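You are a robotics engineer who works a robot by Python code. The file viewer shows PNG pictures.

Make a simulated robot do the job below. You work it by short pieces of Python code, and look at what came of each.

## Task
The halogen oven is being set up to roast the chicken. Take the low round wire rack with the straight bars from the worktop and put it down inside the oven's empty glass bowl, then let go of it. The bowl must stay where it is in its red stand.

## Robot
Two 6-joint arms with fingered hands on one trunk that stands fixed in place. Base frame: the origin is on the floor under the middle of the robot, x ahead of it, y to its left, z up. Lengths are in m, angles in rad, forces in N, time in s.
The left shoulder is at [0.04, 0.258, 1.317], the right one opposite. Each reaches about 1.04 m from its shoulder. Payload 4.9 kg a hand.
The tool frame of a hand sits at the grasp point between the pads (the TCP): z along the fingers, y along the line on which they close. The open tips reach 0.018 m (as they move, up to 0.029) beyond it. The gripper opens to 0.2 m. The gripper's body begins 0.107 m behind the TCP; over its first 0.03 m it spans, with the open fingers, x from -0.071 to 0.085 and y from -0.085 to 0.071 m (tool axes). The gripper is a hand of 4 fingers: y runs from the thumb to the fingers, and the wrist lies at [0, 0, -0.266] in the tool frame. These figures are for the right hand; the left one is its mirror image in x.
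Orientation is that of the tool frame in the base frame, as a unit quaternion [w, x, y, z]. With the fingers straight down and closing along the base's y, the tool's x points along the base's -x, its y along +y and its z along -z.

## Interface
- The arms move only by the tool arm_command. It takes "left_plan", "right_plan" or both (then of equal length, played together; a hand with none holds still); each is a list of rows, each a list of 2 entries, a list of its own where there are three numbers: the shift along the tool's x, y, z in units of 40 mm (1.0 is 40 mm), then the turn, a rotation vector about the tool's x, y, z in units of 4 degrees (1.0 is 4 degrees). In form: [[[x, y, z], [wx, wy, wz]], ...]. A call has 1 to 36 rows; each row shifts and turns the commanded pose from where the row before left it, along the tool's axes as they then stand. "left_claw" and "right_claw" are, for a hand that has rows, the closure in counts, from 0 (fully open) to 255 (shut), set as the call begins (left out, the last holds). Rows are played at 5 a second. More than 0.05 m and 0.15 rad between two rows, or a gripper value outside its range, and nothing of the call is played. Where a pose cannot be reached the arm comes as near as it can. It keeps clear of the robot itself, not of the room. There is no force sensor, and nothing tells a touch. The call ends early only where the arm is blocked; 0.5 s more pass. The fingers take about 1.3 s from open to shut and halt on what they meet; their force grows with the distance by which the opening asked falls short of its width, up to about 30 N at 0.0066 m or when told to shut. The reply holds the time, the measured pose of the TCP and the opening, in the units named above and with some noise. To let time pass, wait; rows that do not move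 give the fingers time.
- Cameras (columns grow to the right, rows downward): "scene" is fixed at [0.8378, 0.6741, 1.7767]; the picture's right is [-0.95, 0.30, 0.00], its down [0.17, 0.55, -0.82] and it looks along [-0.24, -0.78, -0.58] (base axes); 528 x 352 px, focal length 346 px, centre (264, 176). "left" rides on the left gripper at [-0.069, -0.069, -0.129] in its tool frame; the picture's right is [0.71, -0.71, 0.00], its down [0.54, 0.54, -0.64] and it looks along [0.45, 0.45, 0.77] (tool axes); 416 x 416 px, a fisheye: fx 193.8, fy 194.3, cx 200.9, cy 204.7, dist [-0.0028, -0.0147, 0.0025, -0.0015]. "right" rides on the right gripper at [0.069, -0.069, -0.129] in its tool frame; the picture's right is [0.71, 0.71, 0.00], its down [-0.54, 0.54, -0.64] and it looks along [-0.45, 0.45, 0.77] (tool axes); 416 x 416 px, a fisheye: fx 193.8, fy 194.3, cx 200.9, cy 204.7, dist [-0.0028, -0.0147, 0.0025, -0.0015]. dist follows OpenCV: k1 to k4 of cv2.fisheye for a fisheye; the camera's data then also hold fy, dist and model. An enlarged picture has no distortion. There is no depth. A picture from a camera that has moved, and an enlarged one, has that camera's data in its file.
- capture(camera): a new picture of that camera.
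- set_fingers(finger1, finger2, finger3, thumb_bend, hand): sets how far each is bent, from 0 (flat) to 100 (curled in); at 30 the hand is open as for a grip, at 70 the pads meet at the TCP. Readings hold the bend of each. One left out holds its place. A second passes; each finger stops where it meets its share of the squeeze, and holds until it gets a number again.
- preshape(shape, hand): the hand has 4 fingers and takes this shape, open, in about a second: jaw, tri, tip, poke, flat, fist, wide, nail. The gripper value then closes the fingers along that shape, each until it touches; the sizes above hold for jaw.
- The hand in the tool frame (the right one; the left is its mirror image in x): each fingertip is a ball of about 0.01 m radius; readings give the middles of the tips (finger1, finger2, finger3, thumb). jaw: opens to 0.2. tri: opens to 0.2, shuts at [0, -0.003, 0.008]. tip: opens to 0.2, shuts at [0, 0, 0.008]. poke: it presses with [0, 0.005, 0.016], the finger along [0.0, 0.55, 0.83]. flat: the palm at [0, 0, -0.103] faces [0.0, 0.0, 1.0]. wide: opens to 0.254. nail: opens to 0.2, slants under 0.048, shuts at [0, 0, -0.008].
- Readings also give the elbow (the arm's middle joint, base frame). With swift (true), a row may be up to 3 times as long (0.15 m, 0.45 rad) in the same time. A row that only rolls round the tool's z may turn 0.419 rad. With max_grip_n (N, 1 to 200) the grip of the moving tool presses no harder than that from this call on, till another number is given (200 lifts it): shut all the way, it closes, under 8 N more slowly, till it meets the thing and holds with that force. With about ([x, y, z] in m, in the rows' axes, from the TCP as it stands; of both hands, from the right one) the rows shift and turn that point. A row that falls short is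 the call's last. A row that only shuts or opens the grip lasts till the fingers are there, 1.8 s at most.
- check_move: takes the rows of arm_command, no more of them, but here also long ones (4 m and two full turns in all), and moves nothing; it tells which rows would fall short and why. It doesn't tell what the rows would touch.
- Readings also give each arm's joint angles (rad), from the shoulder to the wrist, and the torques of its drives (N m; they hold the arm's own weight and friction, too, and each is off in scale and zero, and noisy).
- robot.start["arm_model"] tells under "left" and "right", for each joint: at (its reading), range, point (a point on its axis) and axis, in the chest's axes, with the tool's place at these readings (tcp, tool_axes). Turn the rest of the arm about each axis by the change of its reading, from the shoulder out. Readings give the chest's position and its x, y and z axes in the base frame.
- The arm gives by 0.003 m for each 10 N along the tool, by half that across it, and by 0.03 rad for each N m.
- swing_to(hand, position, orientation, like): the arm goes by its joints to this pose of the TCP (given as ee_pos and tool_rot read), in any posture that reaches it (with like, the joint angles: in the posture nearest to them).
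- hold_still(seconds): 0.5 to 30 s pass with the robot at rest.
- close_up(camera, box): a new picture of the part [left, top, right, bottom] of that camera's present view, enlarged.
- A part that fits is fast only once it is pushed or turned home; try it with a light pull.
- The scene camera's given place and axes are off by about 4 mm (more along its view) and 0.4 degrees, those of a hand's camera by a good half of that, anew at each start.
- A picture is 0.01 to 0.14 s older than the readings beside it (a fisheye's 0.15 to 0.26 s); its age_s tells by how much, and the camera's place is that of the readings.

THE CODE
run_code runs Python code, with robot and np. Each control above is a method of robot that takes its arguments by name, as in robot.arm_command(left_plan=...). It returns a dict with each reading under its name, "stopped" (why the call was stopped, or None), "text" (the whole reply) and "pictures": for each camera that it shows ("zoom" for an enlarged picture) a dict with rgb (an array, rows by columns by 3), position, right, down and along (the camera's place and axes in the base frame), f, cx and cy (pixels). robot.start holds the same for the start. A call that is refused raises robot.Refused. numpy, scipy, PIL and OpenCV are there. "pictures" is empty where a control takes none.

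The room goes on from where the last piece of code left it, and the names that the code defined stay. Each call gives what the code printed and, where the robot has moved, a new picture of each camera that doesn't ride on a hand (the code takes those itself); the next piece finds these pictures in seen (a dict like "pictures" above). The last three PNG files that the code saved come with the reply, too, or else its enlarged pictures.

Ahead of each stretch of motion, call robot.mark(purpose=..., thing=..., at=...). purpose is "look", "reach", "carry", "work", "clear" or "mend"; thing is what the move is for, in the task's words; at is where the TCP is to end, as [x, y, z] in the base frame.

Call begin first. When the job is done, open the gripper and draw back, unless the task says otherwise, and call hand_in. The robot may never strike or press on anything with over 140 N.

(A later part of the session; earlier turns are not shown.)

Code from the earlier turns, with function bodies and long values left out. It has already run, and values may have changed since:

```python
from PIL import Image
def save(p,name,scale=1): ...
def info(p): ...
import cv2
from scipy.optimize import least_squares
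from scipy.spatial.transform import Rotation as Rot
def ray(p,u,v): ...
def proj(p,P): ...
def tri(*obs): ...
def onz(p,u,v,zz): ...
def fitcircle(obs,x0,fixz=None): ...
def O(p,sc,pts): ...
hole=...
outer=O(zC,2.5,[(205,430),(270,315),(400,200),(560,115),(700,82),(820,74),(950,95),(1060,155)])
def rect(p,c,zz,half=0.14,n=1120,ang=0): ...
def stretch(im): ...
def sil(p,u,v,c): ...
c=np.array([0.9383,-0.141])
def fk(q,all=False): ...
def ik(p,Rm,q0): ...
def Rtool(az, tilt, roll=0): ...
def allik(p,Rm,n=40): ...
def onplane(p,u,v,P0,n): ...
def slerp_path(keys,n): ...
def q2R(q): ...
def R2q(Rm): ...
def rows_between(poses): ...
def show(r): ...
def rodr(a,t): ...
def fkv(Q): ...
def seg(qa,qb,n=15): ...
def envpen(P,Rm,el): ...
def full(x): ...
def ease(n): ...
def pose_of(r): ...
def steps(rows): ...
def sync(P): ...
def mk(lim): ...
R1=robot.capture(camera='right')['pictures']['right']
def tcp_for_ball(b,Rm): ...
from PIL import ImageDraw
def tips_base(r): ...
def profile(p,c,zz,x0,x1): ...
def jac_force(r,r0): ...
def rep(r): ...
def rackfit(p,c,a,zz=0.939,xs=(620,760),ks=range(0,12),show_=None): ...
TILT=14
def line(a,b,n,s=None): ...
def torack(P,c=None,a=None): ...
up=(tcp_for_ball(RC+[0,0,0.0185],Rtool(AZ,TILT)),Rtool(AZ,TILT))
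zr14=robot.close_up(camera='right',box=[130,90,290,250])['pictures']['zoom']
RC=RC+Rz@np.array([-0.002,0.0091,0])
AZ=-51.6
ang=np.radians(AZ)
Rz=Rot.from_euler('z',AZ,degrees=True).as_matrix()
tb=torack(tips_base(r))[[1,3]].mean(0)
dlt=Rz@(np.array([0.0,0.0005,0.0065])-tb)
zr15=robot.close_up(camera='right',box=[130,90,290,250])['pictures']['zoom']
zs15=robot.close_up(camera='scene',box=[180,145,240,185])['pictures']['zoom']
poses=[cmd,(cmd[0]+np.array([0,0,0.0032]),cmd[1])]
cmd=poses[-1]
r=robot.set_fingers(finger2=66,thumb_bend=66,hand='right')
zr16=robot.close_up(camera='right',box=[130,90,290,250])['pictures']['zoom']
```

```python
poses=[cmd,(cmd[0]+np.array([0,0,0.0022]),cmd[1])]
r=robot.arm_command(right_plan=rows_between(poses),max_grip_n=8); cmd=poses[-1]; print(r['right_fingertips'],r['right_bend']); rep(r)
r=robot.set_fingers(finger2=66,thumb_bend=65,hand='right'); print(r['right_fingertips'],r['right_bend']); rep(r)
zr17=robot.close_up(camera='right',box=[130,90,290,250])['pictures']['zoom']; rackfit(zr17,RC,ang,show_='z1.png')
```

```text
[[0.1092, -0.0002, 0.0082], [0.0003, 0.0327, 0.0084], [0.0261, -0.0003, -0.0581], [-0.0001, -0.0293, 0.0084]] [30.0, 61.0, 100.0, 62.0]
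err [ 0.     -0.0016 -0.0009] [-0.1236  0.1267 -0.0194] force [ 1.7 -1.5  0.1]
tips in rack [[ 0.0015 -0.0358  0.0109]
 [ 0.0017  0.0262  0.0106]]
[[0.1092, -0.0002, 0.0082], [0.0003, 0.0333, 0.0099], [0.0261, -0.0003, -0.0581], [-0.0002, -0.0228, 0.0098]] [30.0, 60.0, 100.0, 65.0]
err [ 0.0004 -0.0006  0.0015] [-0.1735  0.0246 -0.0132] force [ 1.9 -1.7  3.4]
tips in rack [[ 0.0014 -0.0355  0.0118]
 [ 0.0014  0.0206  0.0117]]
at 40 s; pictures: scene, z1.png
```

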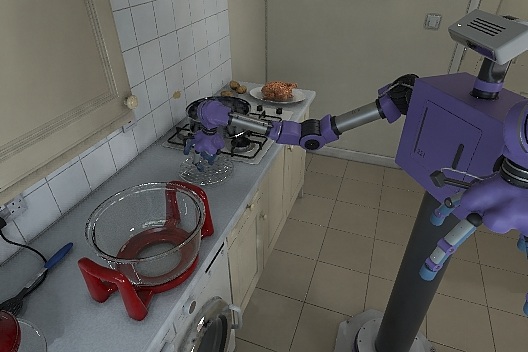

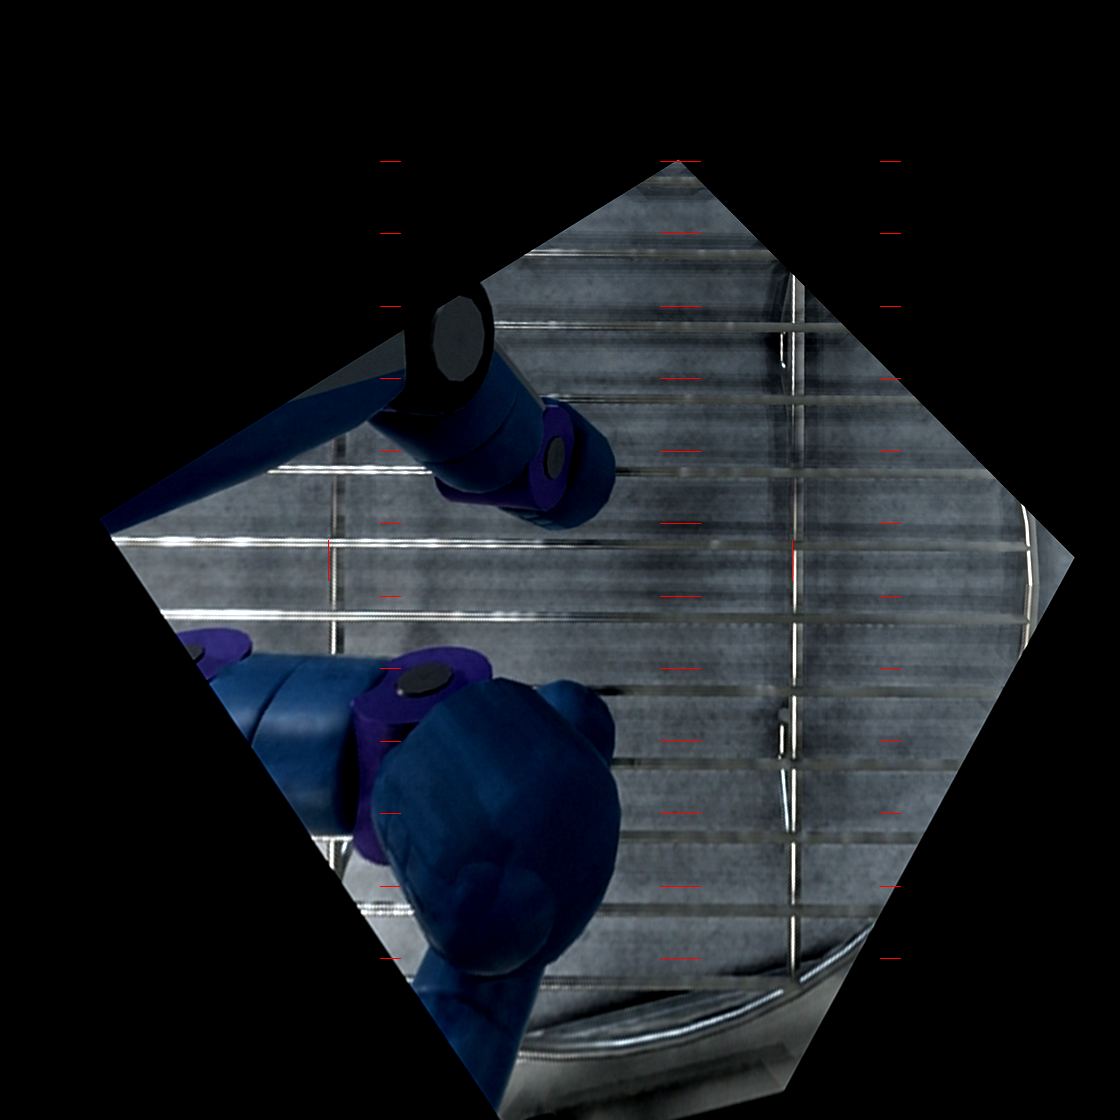

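```python
zD=robot.close_up(camera='scene',box=[168,215,222,285])['pictures']['zoom']; Image.fromarray(zD['rgb']).resize((1320,880),Image.LANCZOS).save('z1.png'); print(info(zD))
zE=robot.close_up(camera='scene',box=[80,235,168,295])['pictures']['zoom']; save(zE,'z2.png',2.5); print(info(zE))
zF=robot.close_up(camera='scene',box=[130,245,210,298])['pictures']['zoom']; save(zF,'z3.png',2.5); print(info(zF))
```

```text
{'position': array([0.8378, 0.6741, 1.7767]), 'right': array([-0.955 ,  0.2965,  0.    ]), 'down': array([ 0.1715,  0.5525, -0.8157]), 'along': array([-0.2419, -0.779 , -0.5785]), 'f': 1741.9, 'cx': 611.0, 'cy': -196.1, 'age_s': 0.103, 'rgb': (352, 528, 3)}
{'position': array([0.8378, 0.6741, 1.7767]), 'right': array([-0.955 ,  0.2965,  0.    ]), 'down': array([ 0.1715,  0.5525, -0.8157]), 'along': array([-0.2419, -0.779 , -0.5785]), 'f': 2032.2, 'cx': 1085.3, 'cy': -346.1, 'age_s': 0.103, 'rgb': (352, 528, 3)}
{'position': array([0.8378, 0.6741, 1.7767]), 'right': array([-0.955 ,  0.2965,  0.    ]), 'down': array([ 0.1715,  0.5525, -0.8157]), 'along': array([-0.2419, -0.779 , -0.5785]), 'f': 2286.2, 'cx': 884.4, 'cy': -454.3, 'age_s': 0.103, 'rgb': (352, 528, 3)}
at 40 s; pictures: z1.png, z2.png, z3.png
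```

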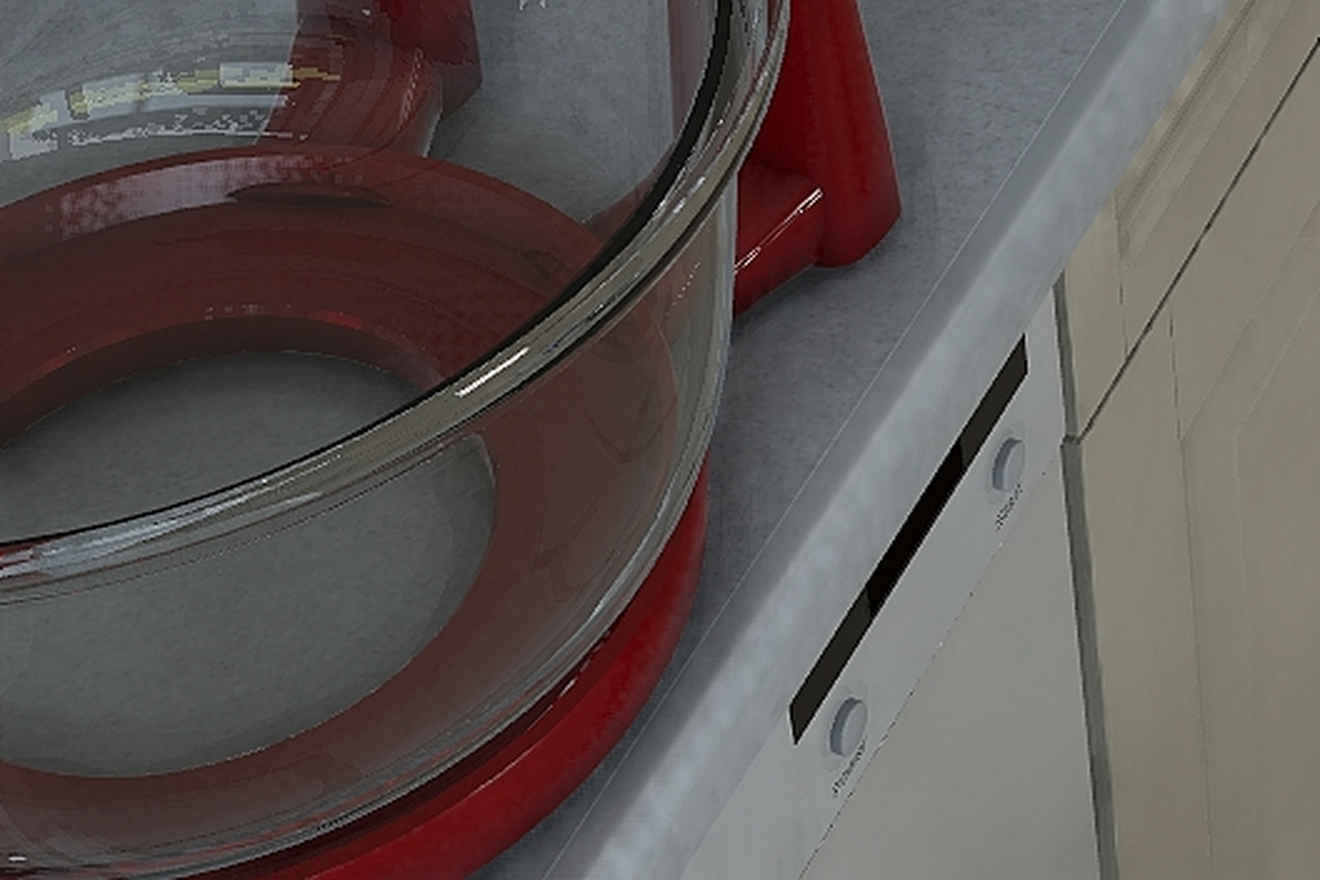

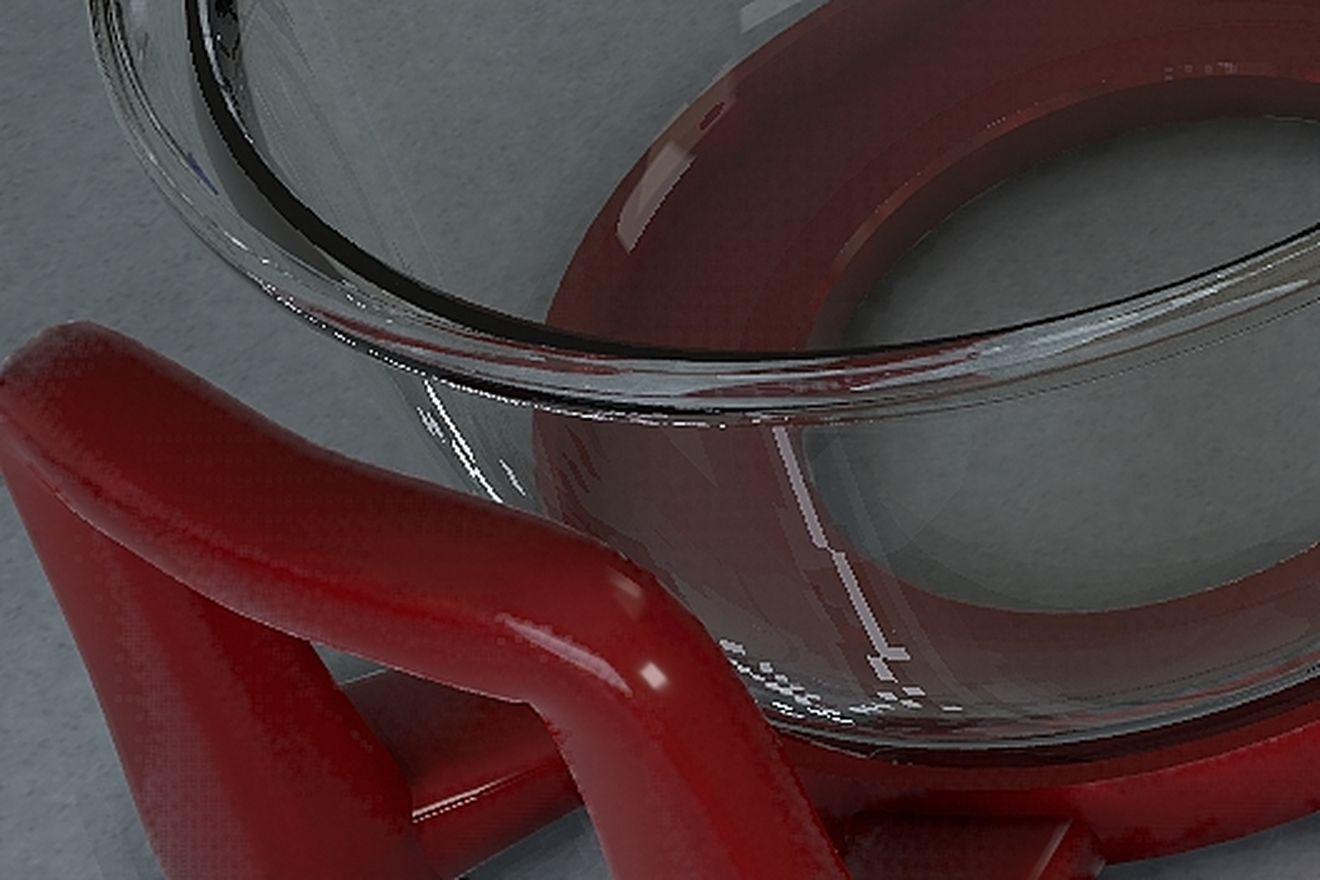

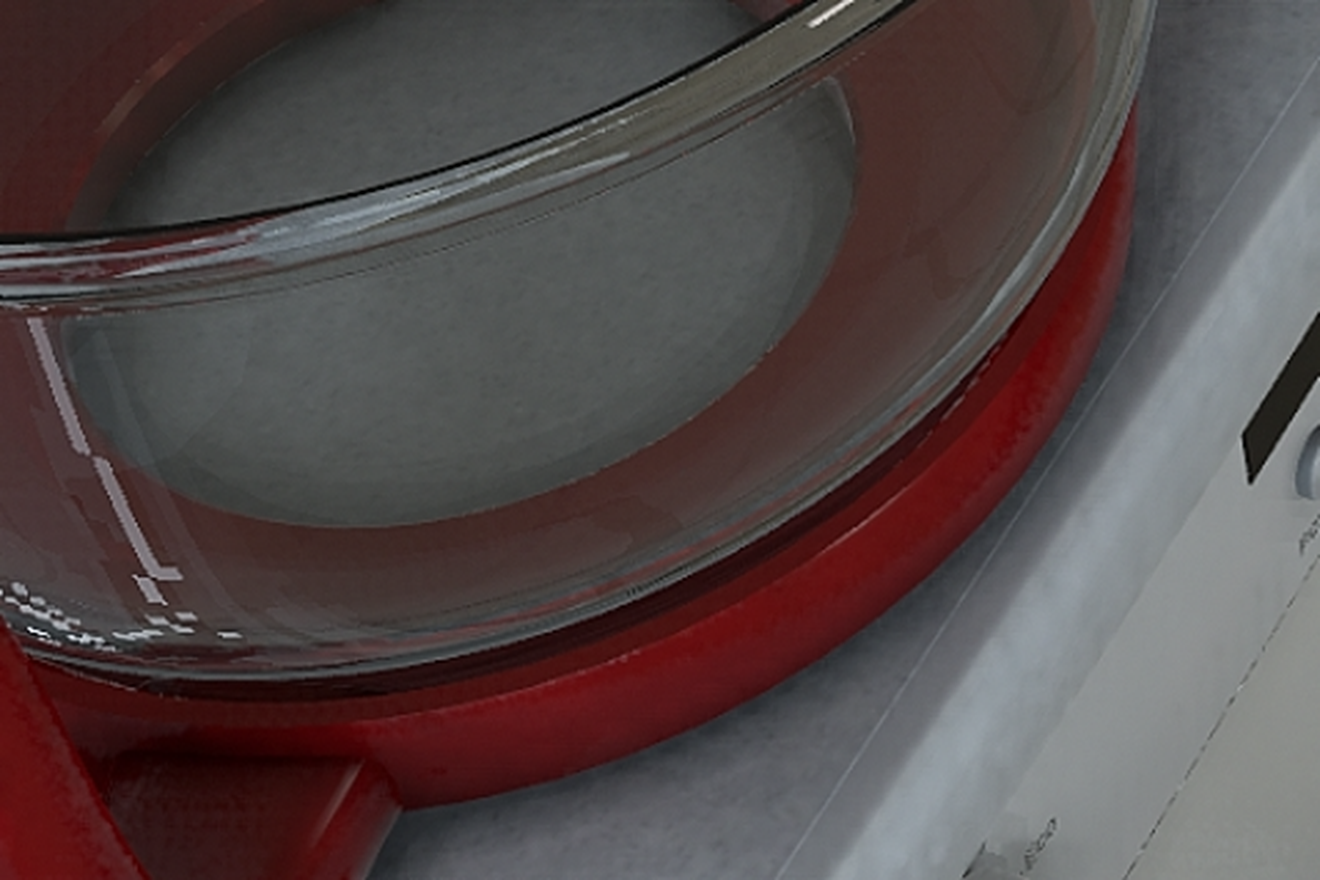

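```python
def virt(p,target,f=700,n=1100):
    a=np.array(target)-p['position'];a/=np.linalg.norm(a);rt=np.cross(a,[0,0,1]);rt/=np.linalg.norm(rt);dn=np.cross(a,rt)
    v=dict(position=np.array(p['position']),right=rt,down=dn,along=a,f=f,cx=n/2,cy=n/2)
    U,V=np.meshgrid(np.arange(n),np.arange(n))
    P=v['position']+((U.ravel()-n/2)/f)[:,None]*rt+((V.ravel()-n/2)/f)[:,None]*dn+a
    uv=proj(p,P).astype(np.float32)
    v['rgb']=cv2.remap(p['rgb'],uv[:,0].reshape(n,n),uv[:,1].reshape(n,n),cv2.INTER_CUBIC); return v
def circ(c,r_,zz,n=200):
    t=np.linspace(0,2*np.pi,n);return np.c_[c[0]+r_*np.cos(t),c[1]+r_*np.sin(t),np.full(n,zz)]
def overlay(p,curves,name,sc=1):
    I=Image.fromarray(p['rgb']); I=I.resize((int(I.width*sc),int(I.height*sc)),Image.LANCZOS); d=ImageDraw.Draw(I)
    for P,col in curves:
        for u,v in (proj(p,P)+.5)*sc: d.ellipse([u-1,v-1,u+1,v+1],fill=col)
    I.save(name)
V1=virt(R1,[0.93,-0.14,1.07],f=1000)
overlay(V1,[(circ(c,0.169,1.10),'yellow'),(circ(c,0.148,1.09),'cyan')],'z1.png')
silo=O(zD,2.5,[(737,180),(735,260),(731,340),(722,410),(706,465)])+O(zF,2.5,[(1157,10),(1138,100),(1100,190),(1030,305),(940,415),(850,490),(700,590),(560,650),(400,690),(280,701),(150,692),(30,660)])+O(zE,2.5,[(375,357),(405,405),(440,478)])
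def sd(x,P,cc):
    r0,k,zb_,rf=x   # outer radius at z=1, slope, bottom z, fillet
    rr=np.hypot(P[:,0]-cc[0],P[:,1]-cc[1]); zz=P[:,2]
    n=np.array([1,-k])/np.hypot(1,k)
    zc=zb_+rf; rc=r0+k*(zc-1)-rf*np.hypot(1,k)
    dr,dz=rr-rc,zz-zc
    dwall=dr*n[0]+dz*n[1]; along=dr*k+dz
    return np.where(along>0,np.maximum(dwall,-dz),np.where(dr>0,np.hypot(dr,dz),-dz))-rf
def silres(x,cc,obs):
    out=[]
    for o in obs:
        o_,d=ray(*o); t=np.linspace(0.9,1.4,1500)[:,None] if o_[2]>1.7 else np.linspace(0.5,1.1,1500)[:,None]
        out.append(sd(x,o_+t*d,cc).min())
    return np.array(out)
for cy,cx in ((-0.141,0.9383),(-0.147,0.939)):
    s=least_squares(lambda x:np.r_[silres(x[:4],(x[4],cy),silo),(x[1]-0.11)*0.01],[0.142,0.12,0.935,0.03,cx],diff_step=1e-3); print(cy,s.x,np.abs(s.fun).max())
```

```text
-0.141 [0.1417 0.1045 0.8993 0.1027 0.9374] 0.0013723392026550874
-0.147 [0.1433 0.1045 0.8929 0.1034 0.9381] 0.0013812964415739898
at 40 s; pictures: z1.png
```

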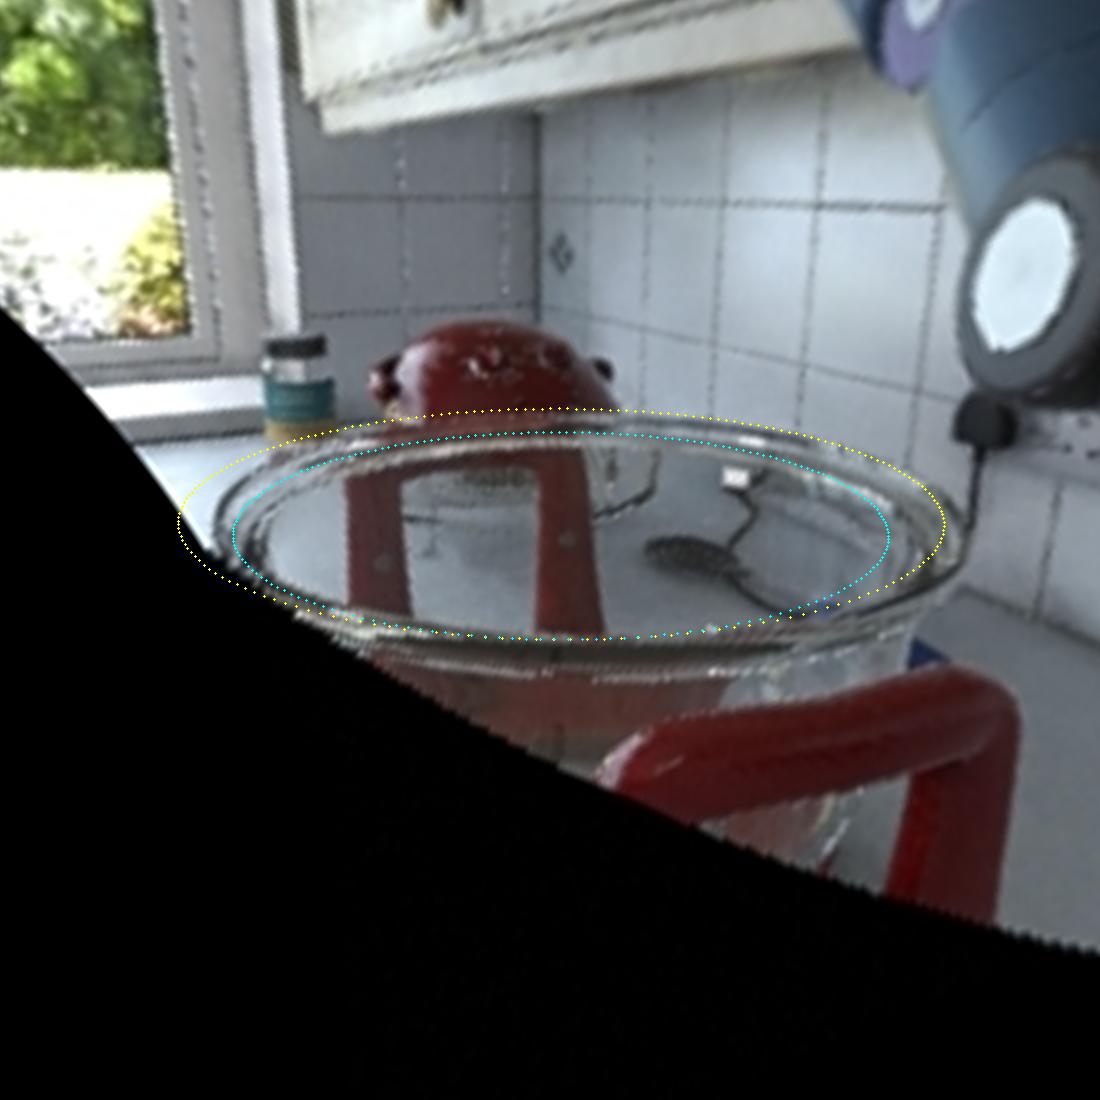

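```python
cc=np.array([0.9385,-0.147])
zs=np.arange(0.92,1.07,0.01)
tab=np.array([[np.hypot(*(onz(*o,zz)[:2]-cc)) for zz in zs] for o in silo])
for j,zz in enumerate(zs): print(round(zz,2),tab[:,j].min().round(4),tab[:,j].argmin(),' left',tab[-3:,j].min().round(4))
near=O(zF,2.5,[(400,716),(620,655),(850,530),(1000,400)])
for zz in (.93,.935,.94,.945): print(zz,fitcircle(outer+near,[.94,-.14,.94,.12],zz),fitcircle(hole,[.94,-.14,.94,.07],zz)[0])
# bottom of hole (far side) and of ring's outside
holeb=O(zE,2.5,[(870,290),(920,238),(1000,185),(1100,140),(1200,119),(1280,116)])
for zz in (.907,.915,.92): print('hole bottom',zz,[np.hypot(*(onz(*o,zz)[:2]-cc)).round(4) for o in holeb])
```

```text
0.92 0.1096 11  left 0.1485
0.93 0.1171 10  left 0.1456
0.94 0.1245 10  left 0.1433
0.95 0.1308 8  left 0.1417
0.96 0.1359 7  left 0.1408
0.97 0.1392 5  left 0.1406
0.98 0.1412 19  left 0.1412
0.99 0.1417 18  left 0.1417
1.0 0.1421 18  left 0.1421
1.01 0.1432 18  left 0.1432
1.02 0.1443 17  left 0.1443
1.03 0.1458 17  left 0.1458
1.04 0.148 17  left 0.148
1.05 0.151 17  left 0.151
1.06 0.1546 17  left 0.1546
1.07 0.1588 17  left 0.1588
0.93 (array([ 0.9388, -0.1523,  0.93  ,  0.1295]), np.float64(0.0015785220396806465)) [ 0.9385 -0.1398  0.93    0.076 ]
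0.935 (array([ 0.9382, -0.1474,  0.935 ,  0.1287]), np.float64(0.001569159990759239)) [ 0.9379 -0.135   0.935   0.0756]
0.94 (array([ 0.9376, -0.1426,  0.94  ,  0.128 ]), np.float64(0.0015598803014056084)) [ 0.9373 -0.1302  0.94    0.0751]
0.945 (array([ 0.9371, -0.1377,  0.945 ,  0.1272]), np.float64(0.0015505412402390673)) [ 0.9367 -0.1254  0.945   0.0747]
hole bottom 0.907 [np.float64(0.0776), np.float64(0.0779), np.float64(0.0773), np.float64(0.0779), np.float64(0.0777), np.float64(0.078)]
hole bottom 0.915 [np.float64(0.0719), np.float64(0.0711), np.float64(0.0695), np.float64(0.0695), np.float64(0.0697), np.float64(0.0707)]
hole bottom 0.92 [np.float64(0.0686), np.float64(0.067), np.float64(0.0646), np.float64(0.0643), np.float64(0.0647), np.float64(0.0662)]
at 40 s; pictures: none, as the robot has not moved
```

```python
robot.mark(purpose="mend",thing="low round wire rack",at=[0.71,-0.595,0.99])
poses=line(cmd,(cmd[0]+np.array([0,0,0.04]),Rtool(-50,TILT)),4)
r=robot.arm_command(right_plan=rows_between(poses)); cmd=poses[-1]; print(r['right_fingertips'],r['right_bend']); rep(r)
zs18=robot.close_up(camera='scene',box=[165,130,250,190])['pictures']['zoom']; save(zs18,'z2.png',2.5)
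```

```text
[[0.1092, -0.0002, 0.0082], [-0.0014, 0.0288, 0.0089], [0.0261, -0.0003, -0.0581], [0.0002, -0.0219, 0.0075]] [30.0, 62.0, 100.0, 65.0]
err [0.0014 0.001  0.0003] [-0.019  -0.194  -0.0659] force [-0.8 -0.3  0.3]
tips in rack [[-0.0001 -0.0291  0.0511]
 [-0.0002  0.0216  0.0529]]
at 41 s; pictures: scene, z2.png
```

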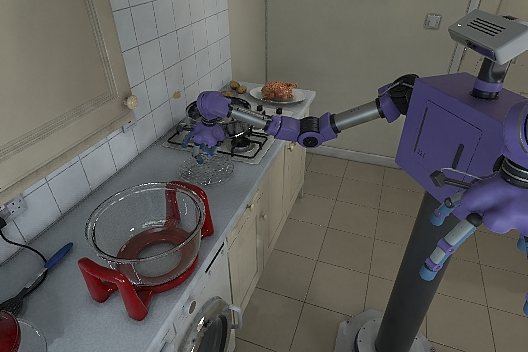

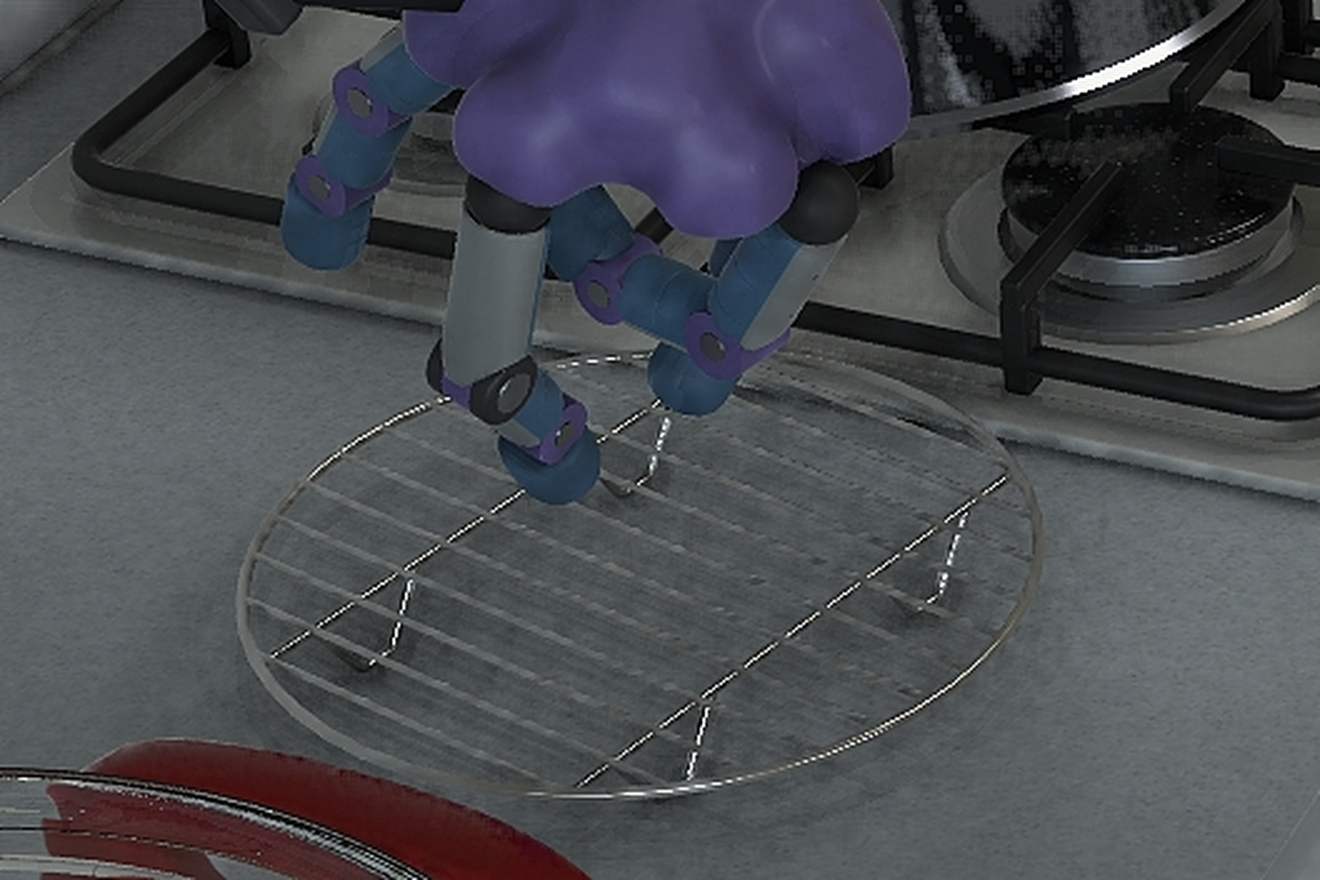

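```python
def fs(r): print(r['clock'],r['right_shape'],r['right_finger_gap'],r['right_bend'],r['right_fingertips'])
r=robot.preshape(shape='nail',hand='right'); fs(r)
r=robot.arm_command(right_plan=[[[0,0,0],[0,0,0]]],right_claw=217,max_grip_n=8); fs(r)
zs19=robot.close_up(camera='scene',box=[170,125,250,180])['pictures']['zoom']; save(zs19,'z1.png',2.5)
zr19=robot.close_up(camera='right',box=[130,120,280,270])['pictures']['zoom']; save(zr19,'z2.png',2.5)
```

```text
41.6 nail 0.192 [0.0, 30.0, 0.0, 32.0] [[0.1415, 0.0004, -0.0101], [0.0002, 0.1075, 0.0087], [-0.1385, 0.0002, -0.0071], [-0.0006, -0.1082, 0.0095]]
45.3 nail 0.0299 [0.0, 70.0, 0.0, 59.0] [[0.1462, 0.0, -0.0133], [0.0003, 0.0251, -0.0082], [-0.1385, 0.0002, -0.0071], [-0.0006, -0.0252, -0.0079]]
at 45 s; pictures: scene, z1.png, z2.png
```

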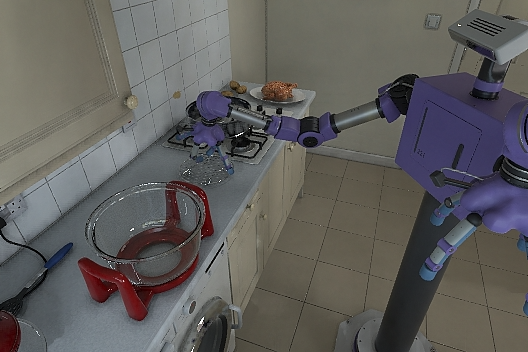

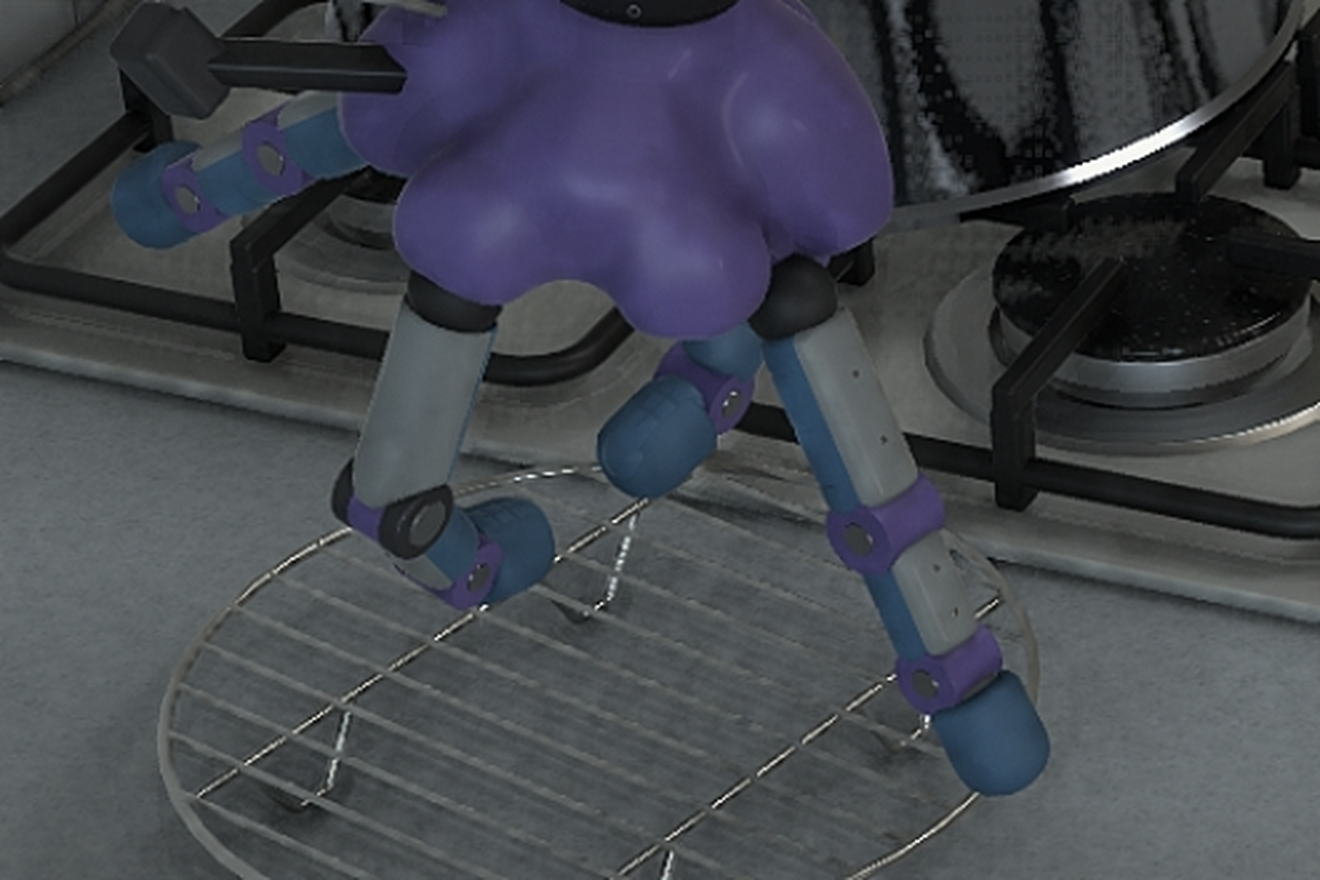

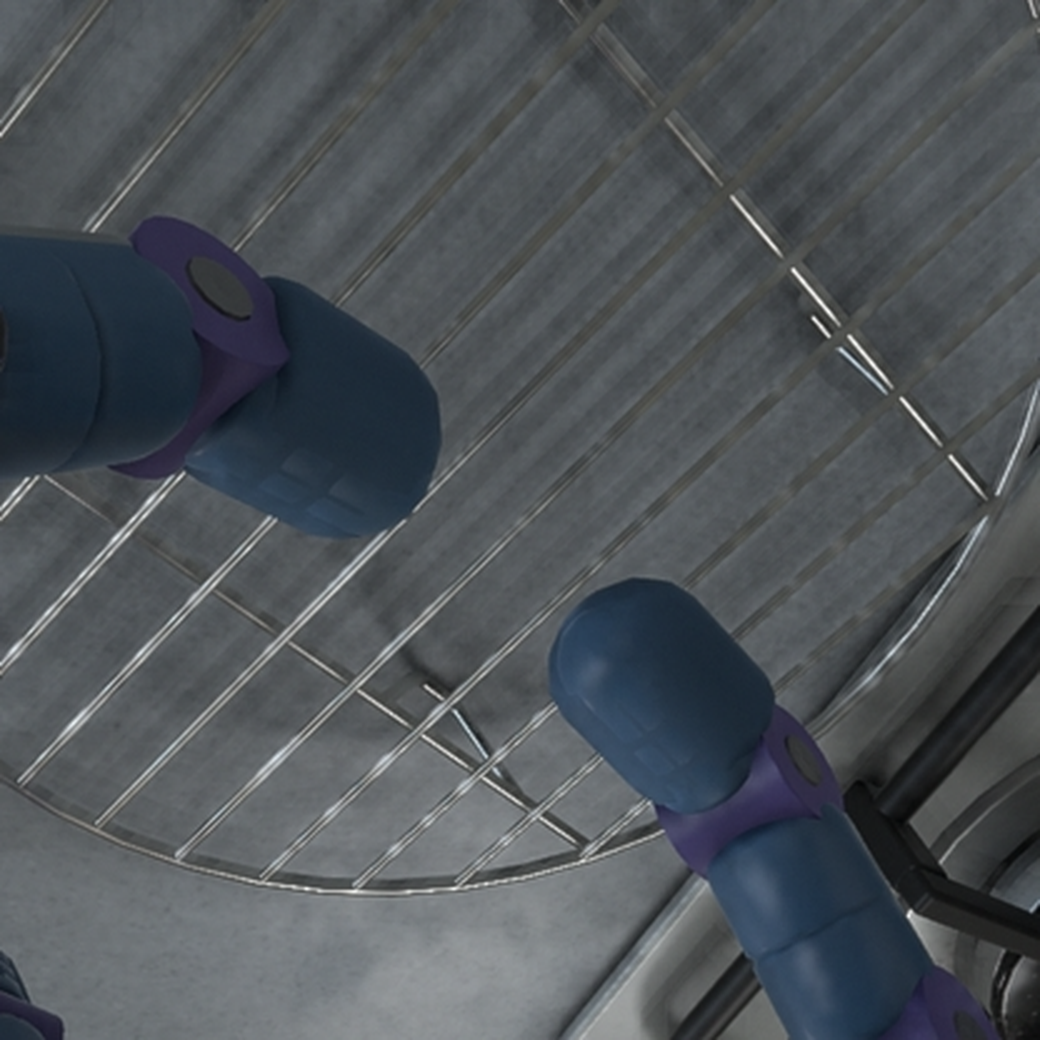

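```python
r=robot.set_fingers(finger3=100,hand='right'); fs(r)
zs20=robot.close_up(camera='scene',box=[170,125,250,180])['pictures']['zoom']; save(zs20,'z1.png',2.5)
```

```text
46.6 fingers 0.1334 [0.0, 70.0, 28.0, 59.0] [[0.1462, 0.0, -0.0133], [0.0003, 0.0251, -0.0082], [-0.1098, -0.0003, 0.0109], [-0.0006, -0.0252, -0.0079]]
at 47 s; pictures: scene, z1.png
```

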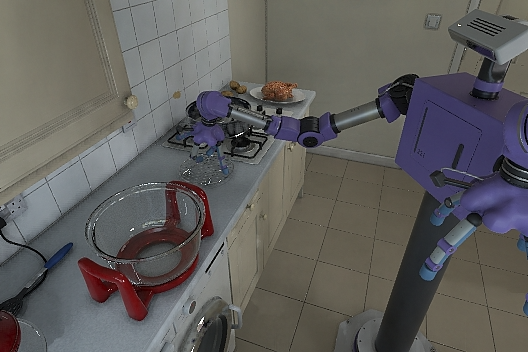

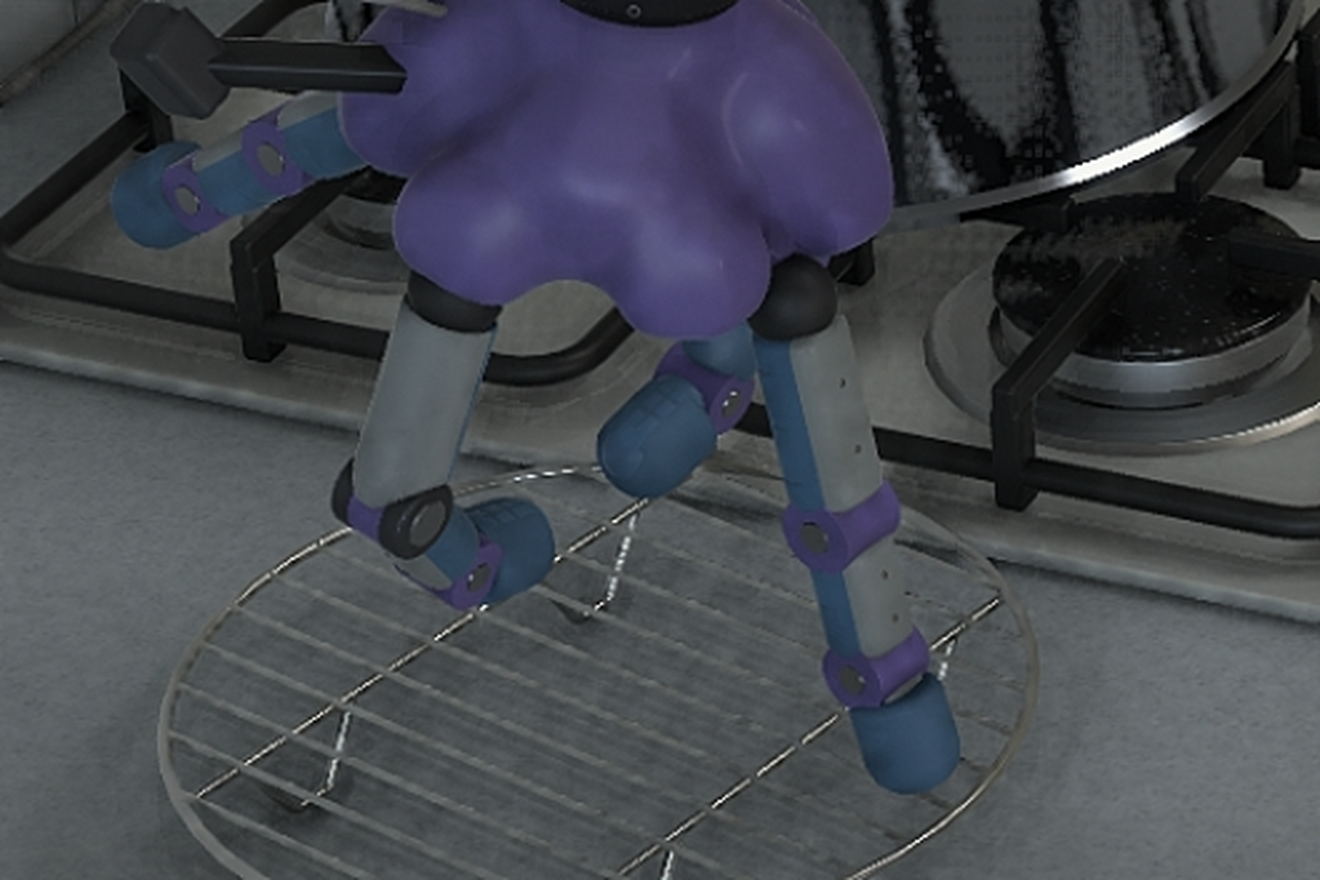

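```python
def pin_yz(p,u,v,rr,xpl=0.010):
    pp,Rm=pose_of(rr); o,d=ray(p,u,v); o=Rm.T@(o-pp); d=Rm.T@d; return o+d*(xpl-o[0])/d[0]
print('nail pin',pin_yz(zr19,220/2.5-.3,288/2.5-.3,r))
rackfit(zr19,RC,ang,show_='z1.png')
r=robot.hold_still(seconds=2.5); fs(r)
zr20=robot.close_up(camera='right',box=[110,90,290,270])['pictures']['zoom']; rackfit(zr20,RC,ang,show_='z2.png')
```

```text
nail pin [ 0.01   -0.0497 -0.0092]
49.1 fingers 0.1334 [0.0, 70.0, 51.0, 59.0] [[0.1462, 0.0, -0.0133], [0.0003, 0.0251, -0.0082], [-0.0473, -0.0006, 0.0216], [-0.0006, -0.0252, -0.0079]]
at 49 s; pictures: scene, z1.png, z2.png
```

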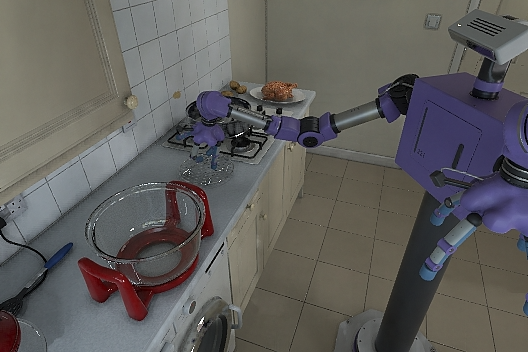

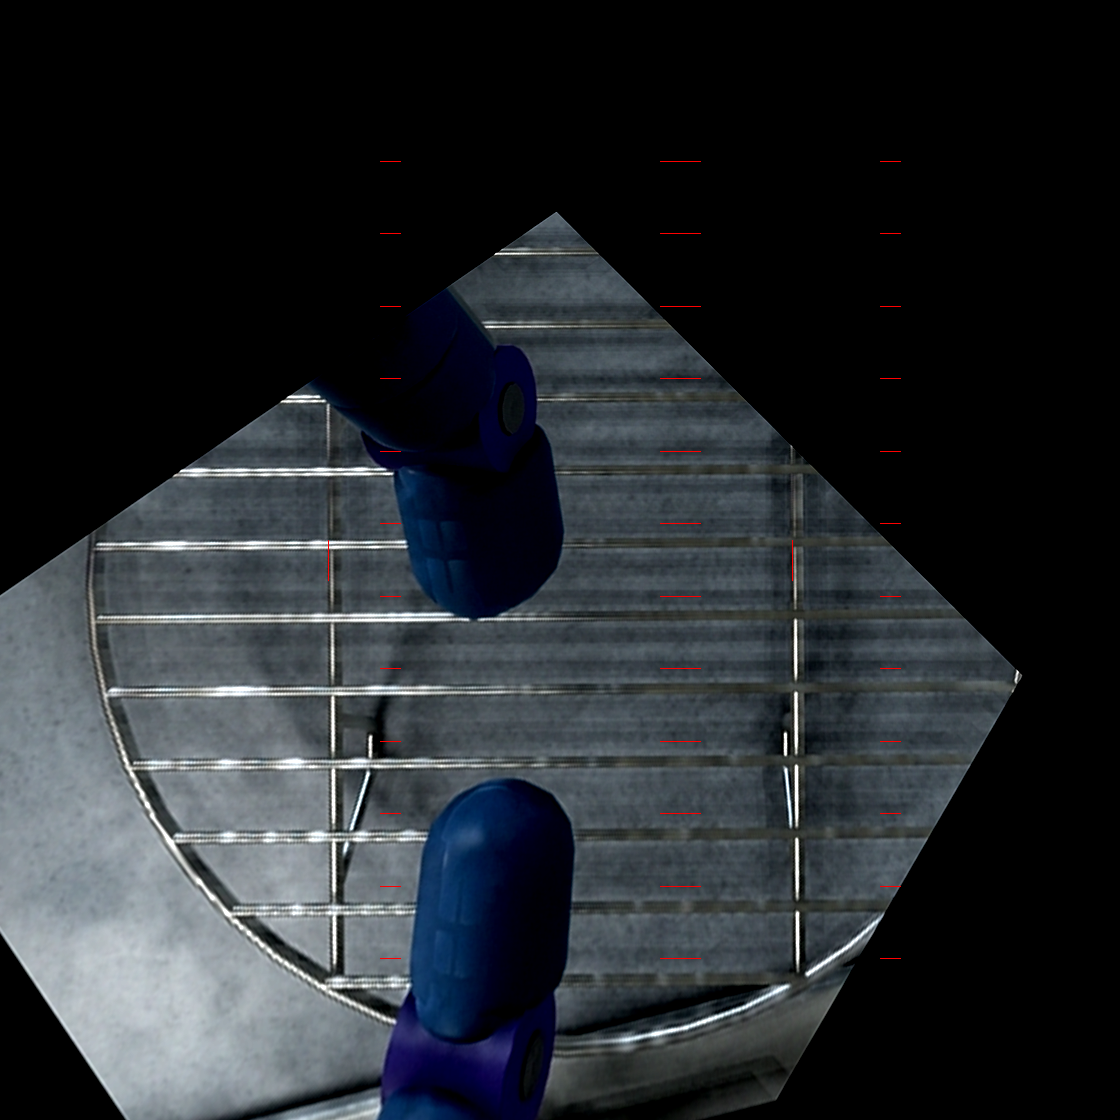

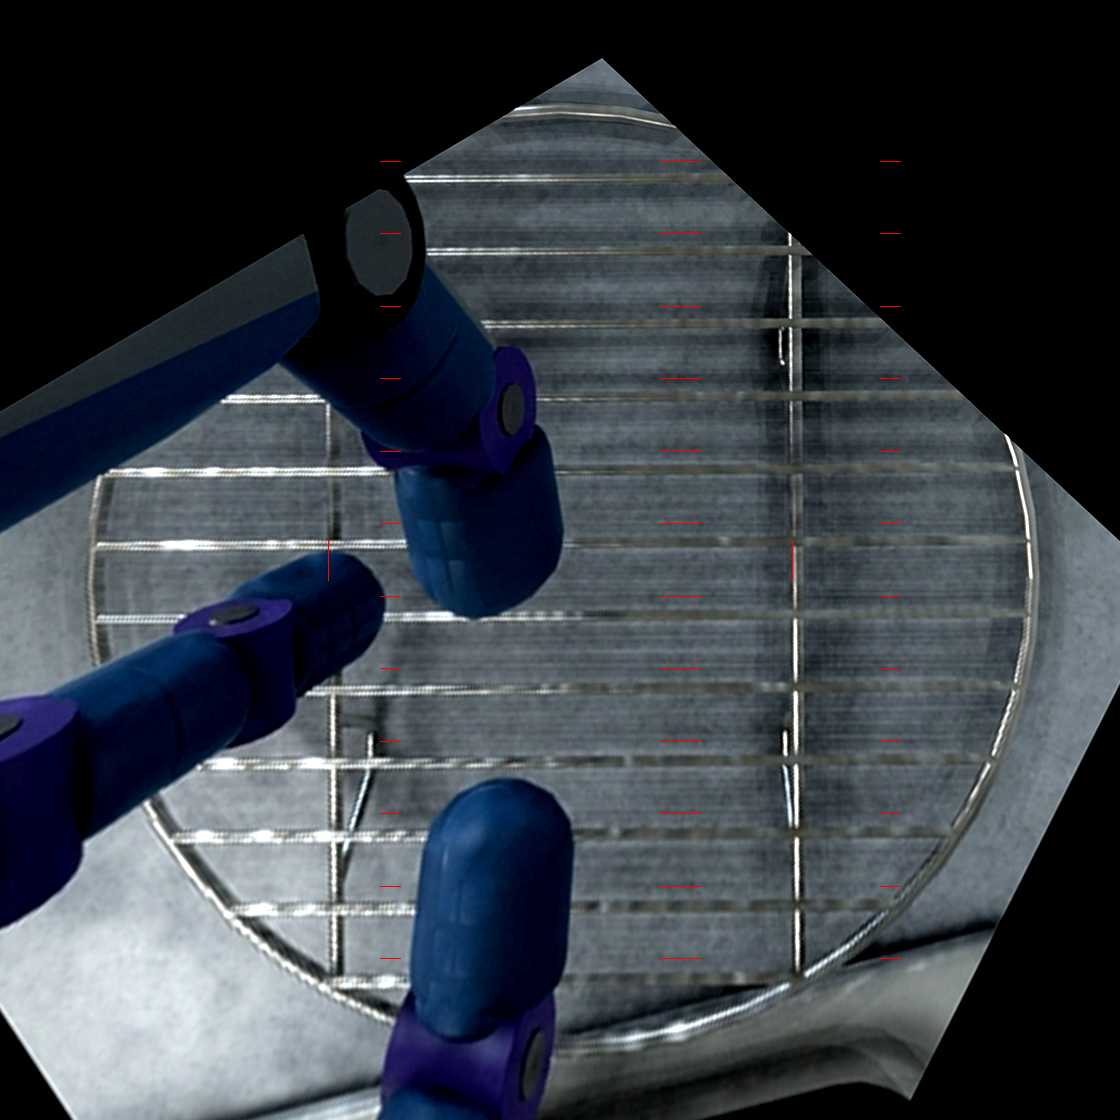

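```python
RC=RC+Rz@np.array([0.0007,-0.0048,0]); AZ=-51.2; ang=np.radians(AZ); Rz=Rot.from_euler('z',AZ,degrees=True).as_matrix(); print(RC)
AZG=-8; TILT=15
Rg=Rtool(AZG,TILT); fw=np.array([np.cos(np.radians(AZG)),np.sin(np.radians(AZG)),0])
robot.mark(purpose="reach",thing="low round wire rack",at=(RC+0.015*fw).tolist())
r=robot.set_fingers(finger2=11,thumb_bend=11,hand='right'); fs(r)
ph=RC+0.015*fw+[0,0,0.055]
poses=line(cmd,(ph,Rg),9); rows=rows_between(poses); print(steps(rows))
ck=robot.check_move(right_plan=rows); print(ck['text'])
if 'would fall short' not in ck['text']:
    r=robot.arm_command(right_plan=rows,max_grip_n=200); cmd=poses[-1]; fs(r); rpre=r; show(r)
    R5=robot.capture(camera='right')['pictures']['right']; save(R5,'R.png',2)
    zr21=robot.close_up(camera='right',box=[70,60,330,320])['pictures']['zoom']; rackfit(zr21,RC,ang,show_='z1.png')
    zs21=robot.close_up(camera='scene',box=[160,115,265,190])['pictures']['zoom']; save(zs21,'z2.png',2.5)
```

```text
[ 0.7106 -0.5964  0.937 ]
50.5 fingers 0.1412 [0.0, 60.0, 62.0, 50.0] [[0.1462, 0.0, -0.0133], [0.0002, 0.0402, 0.0011], [-0.0209, -0.0002, 0.0163], [0.0007, -0.0519, 0.0027]]
(np.float64(0.0024), np.float64(0.108))
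every row is in reach
right fingertips at the last pose, as now bent (base frame): [[0.862, -0.618, 1.042], [0.72, -0.638, 0.991], [0.71, -0.596, 0.971], [0.734, -0.547, 0.989]]
52.8 fingers 0.1888 [0.0, 16.0, 88.0, 10.0] [[0.1462, 0.0, -0.0133], [-0.0006, 0.1304, -0.0044], [0.0248, 0.0002, -0.0276], [-0.0002, -0.1419, -0.0109]]
stopped None
clock 52.8
right_ee_pos [0.7252, -0.5982, 0.9914]
right_tool_rot [0.009, 0.989, -0.07, 0.132]
right_finger_gap 0.1888
right_bend [0.0, 16.0, 88.0, 10.0]
right_fingertips [[0.1462, 0.0, -0.0133], [-0.0006, 0.1304, -0.0044], [0.0248, 0.0002, -0.0276], [-0.0002, -0.1419, -0.0109]]
right_joint angles [0.845, 0.578, 0.0, 1.035, 1.138, -2.065, 2.115]
right_joint torques [26.57, 12.93, -0.01, 10.69, 0.05, 0.33, 0.29]
at 53 s; pictures: scene, R.png, z1.png, z2.png
```

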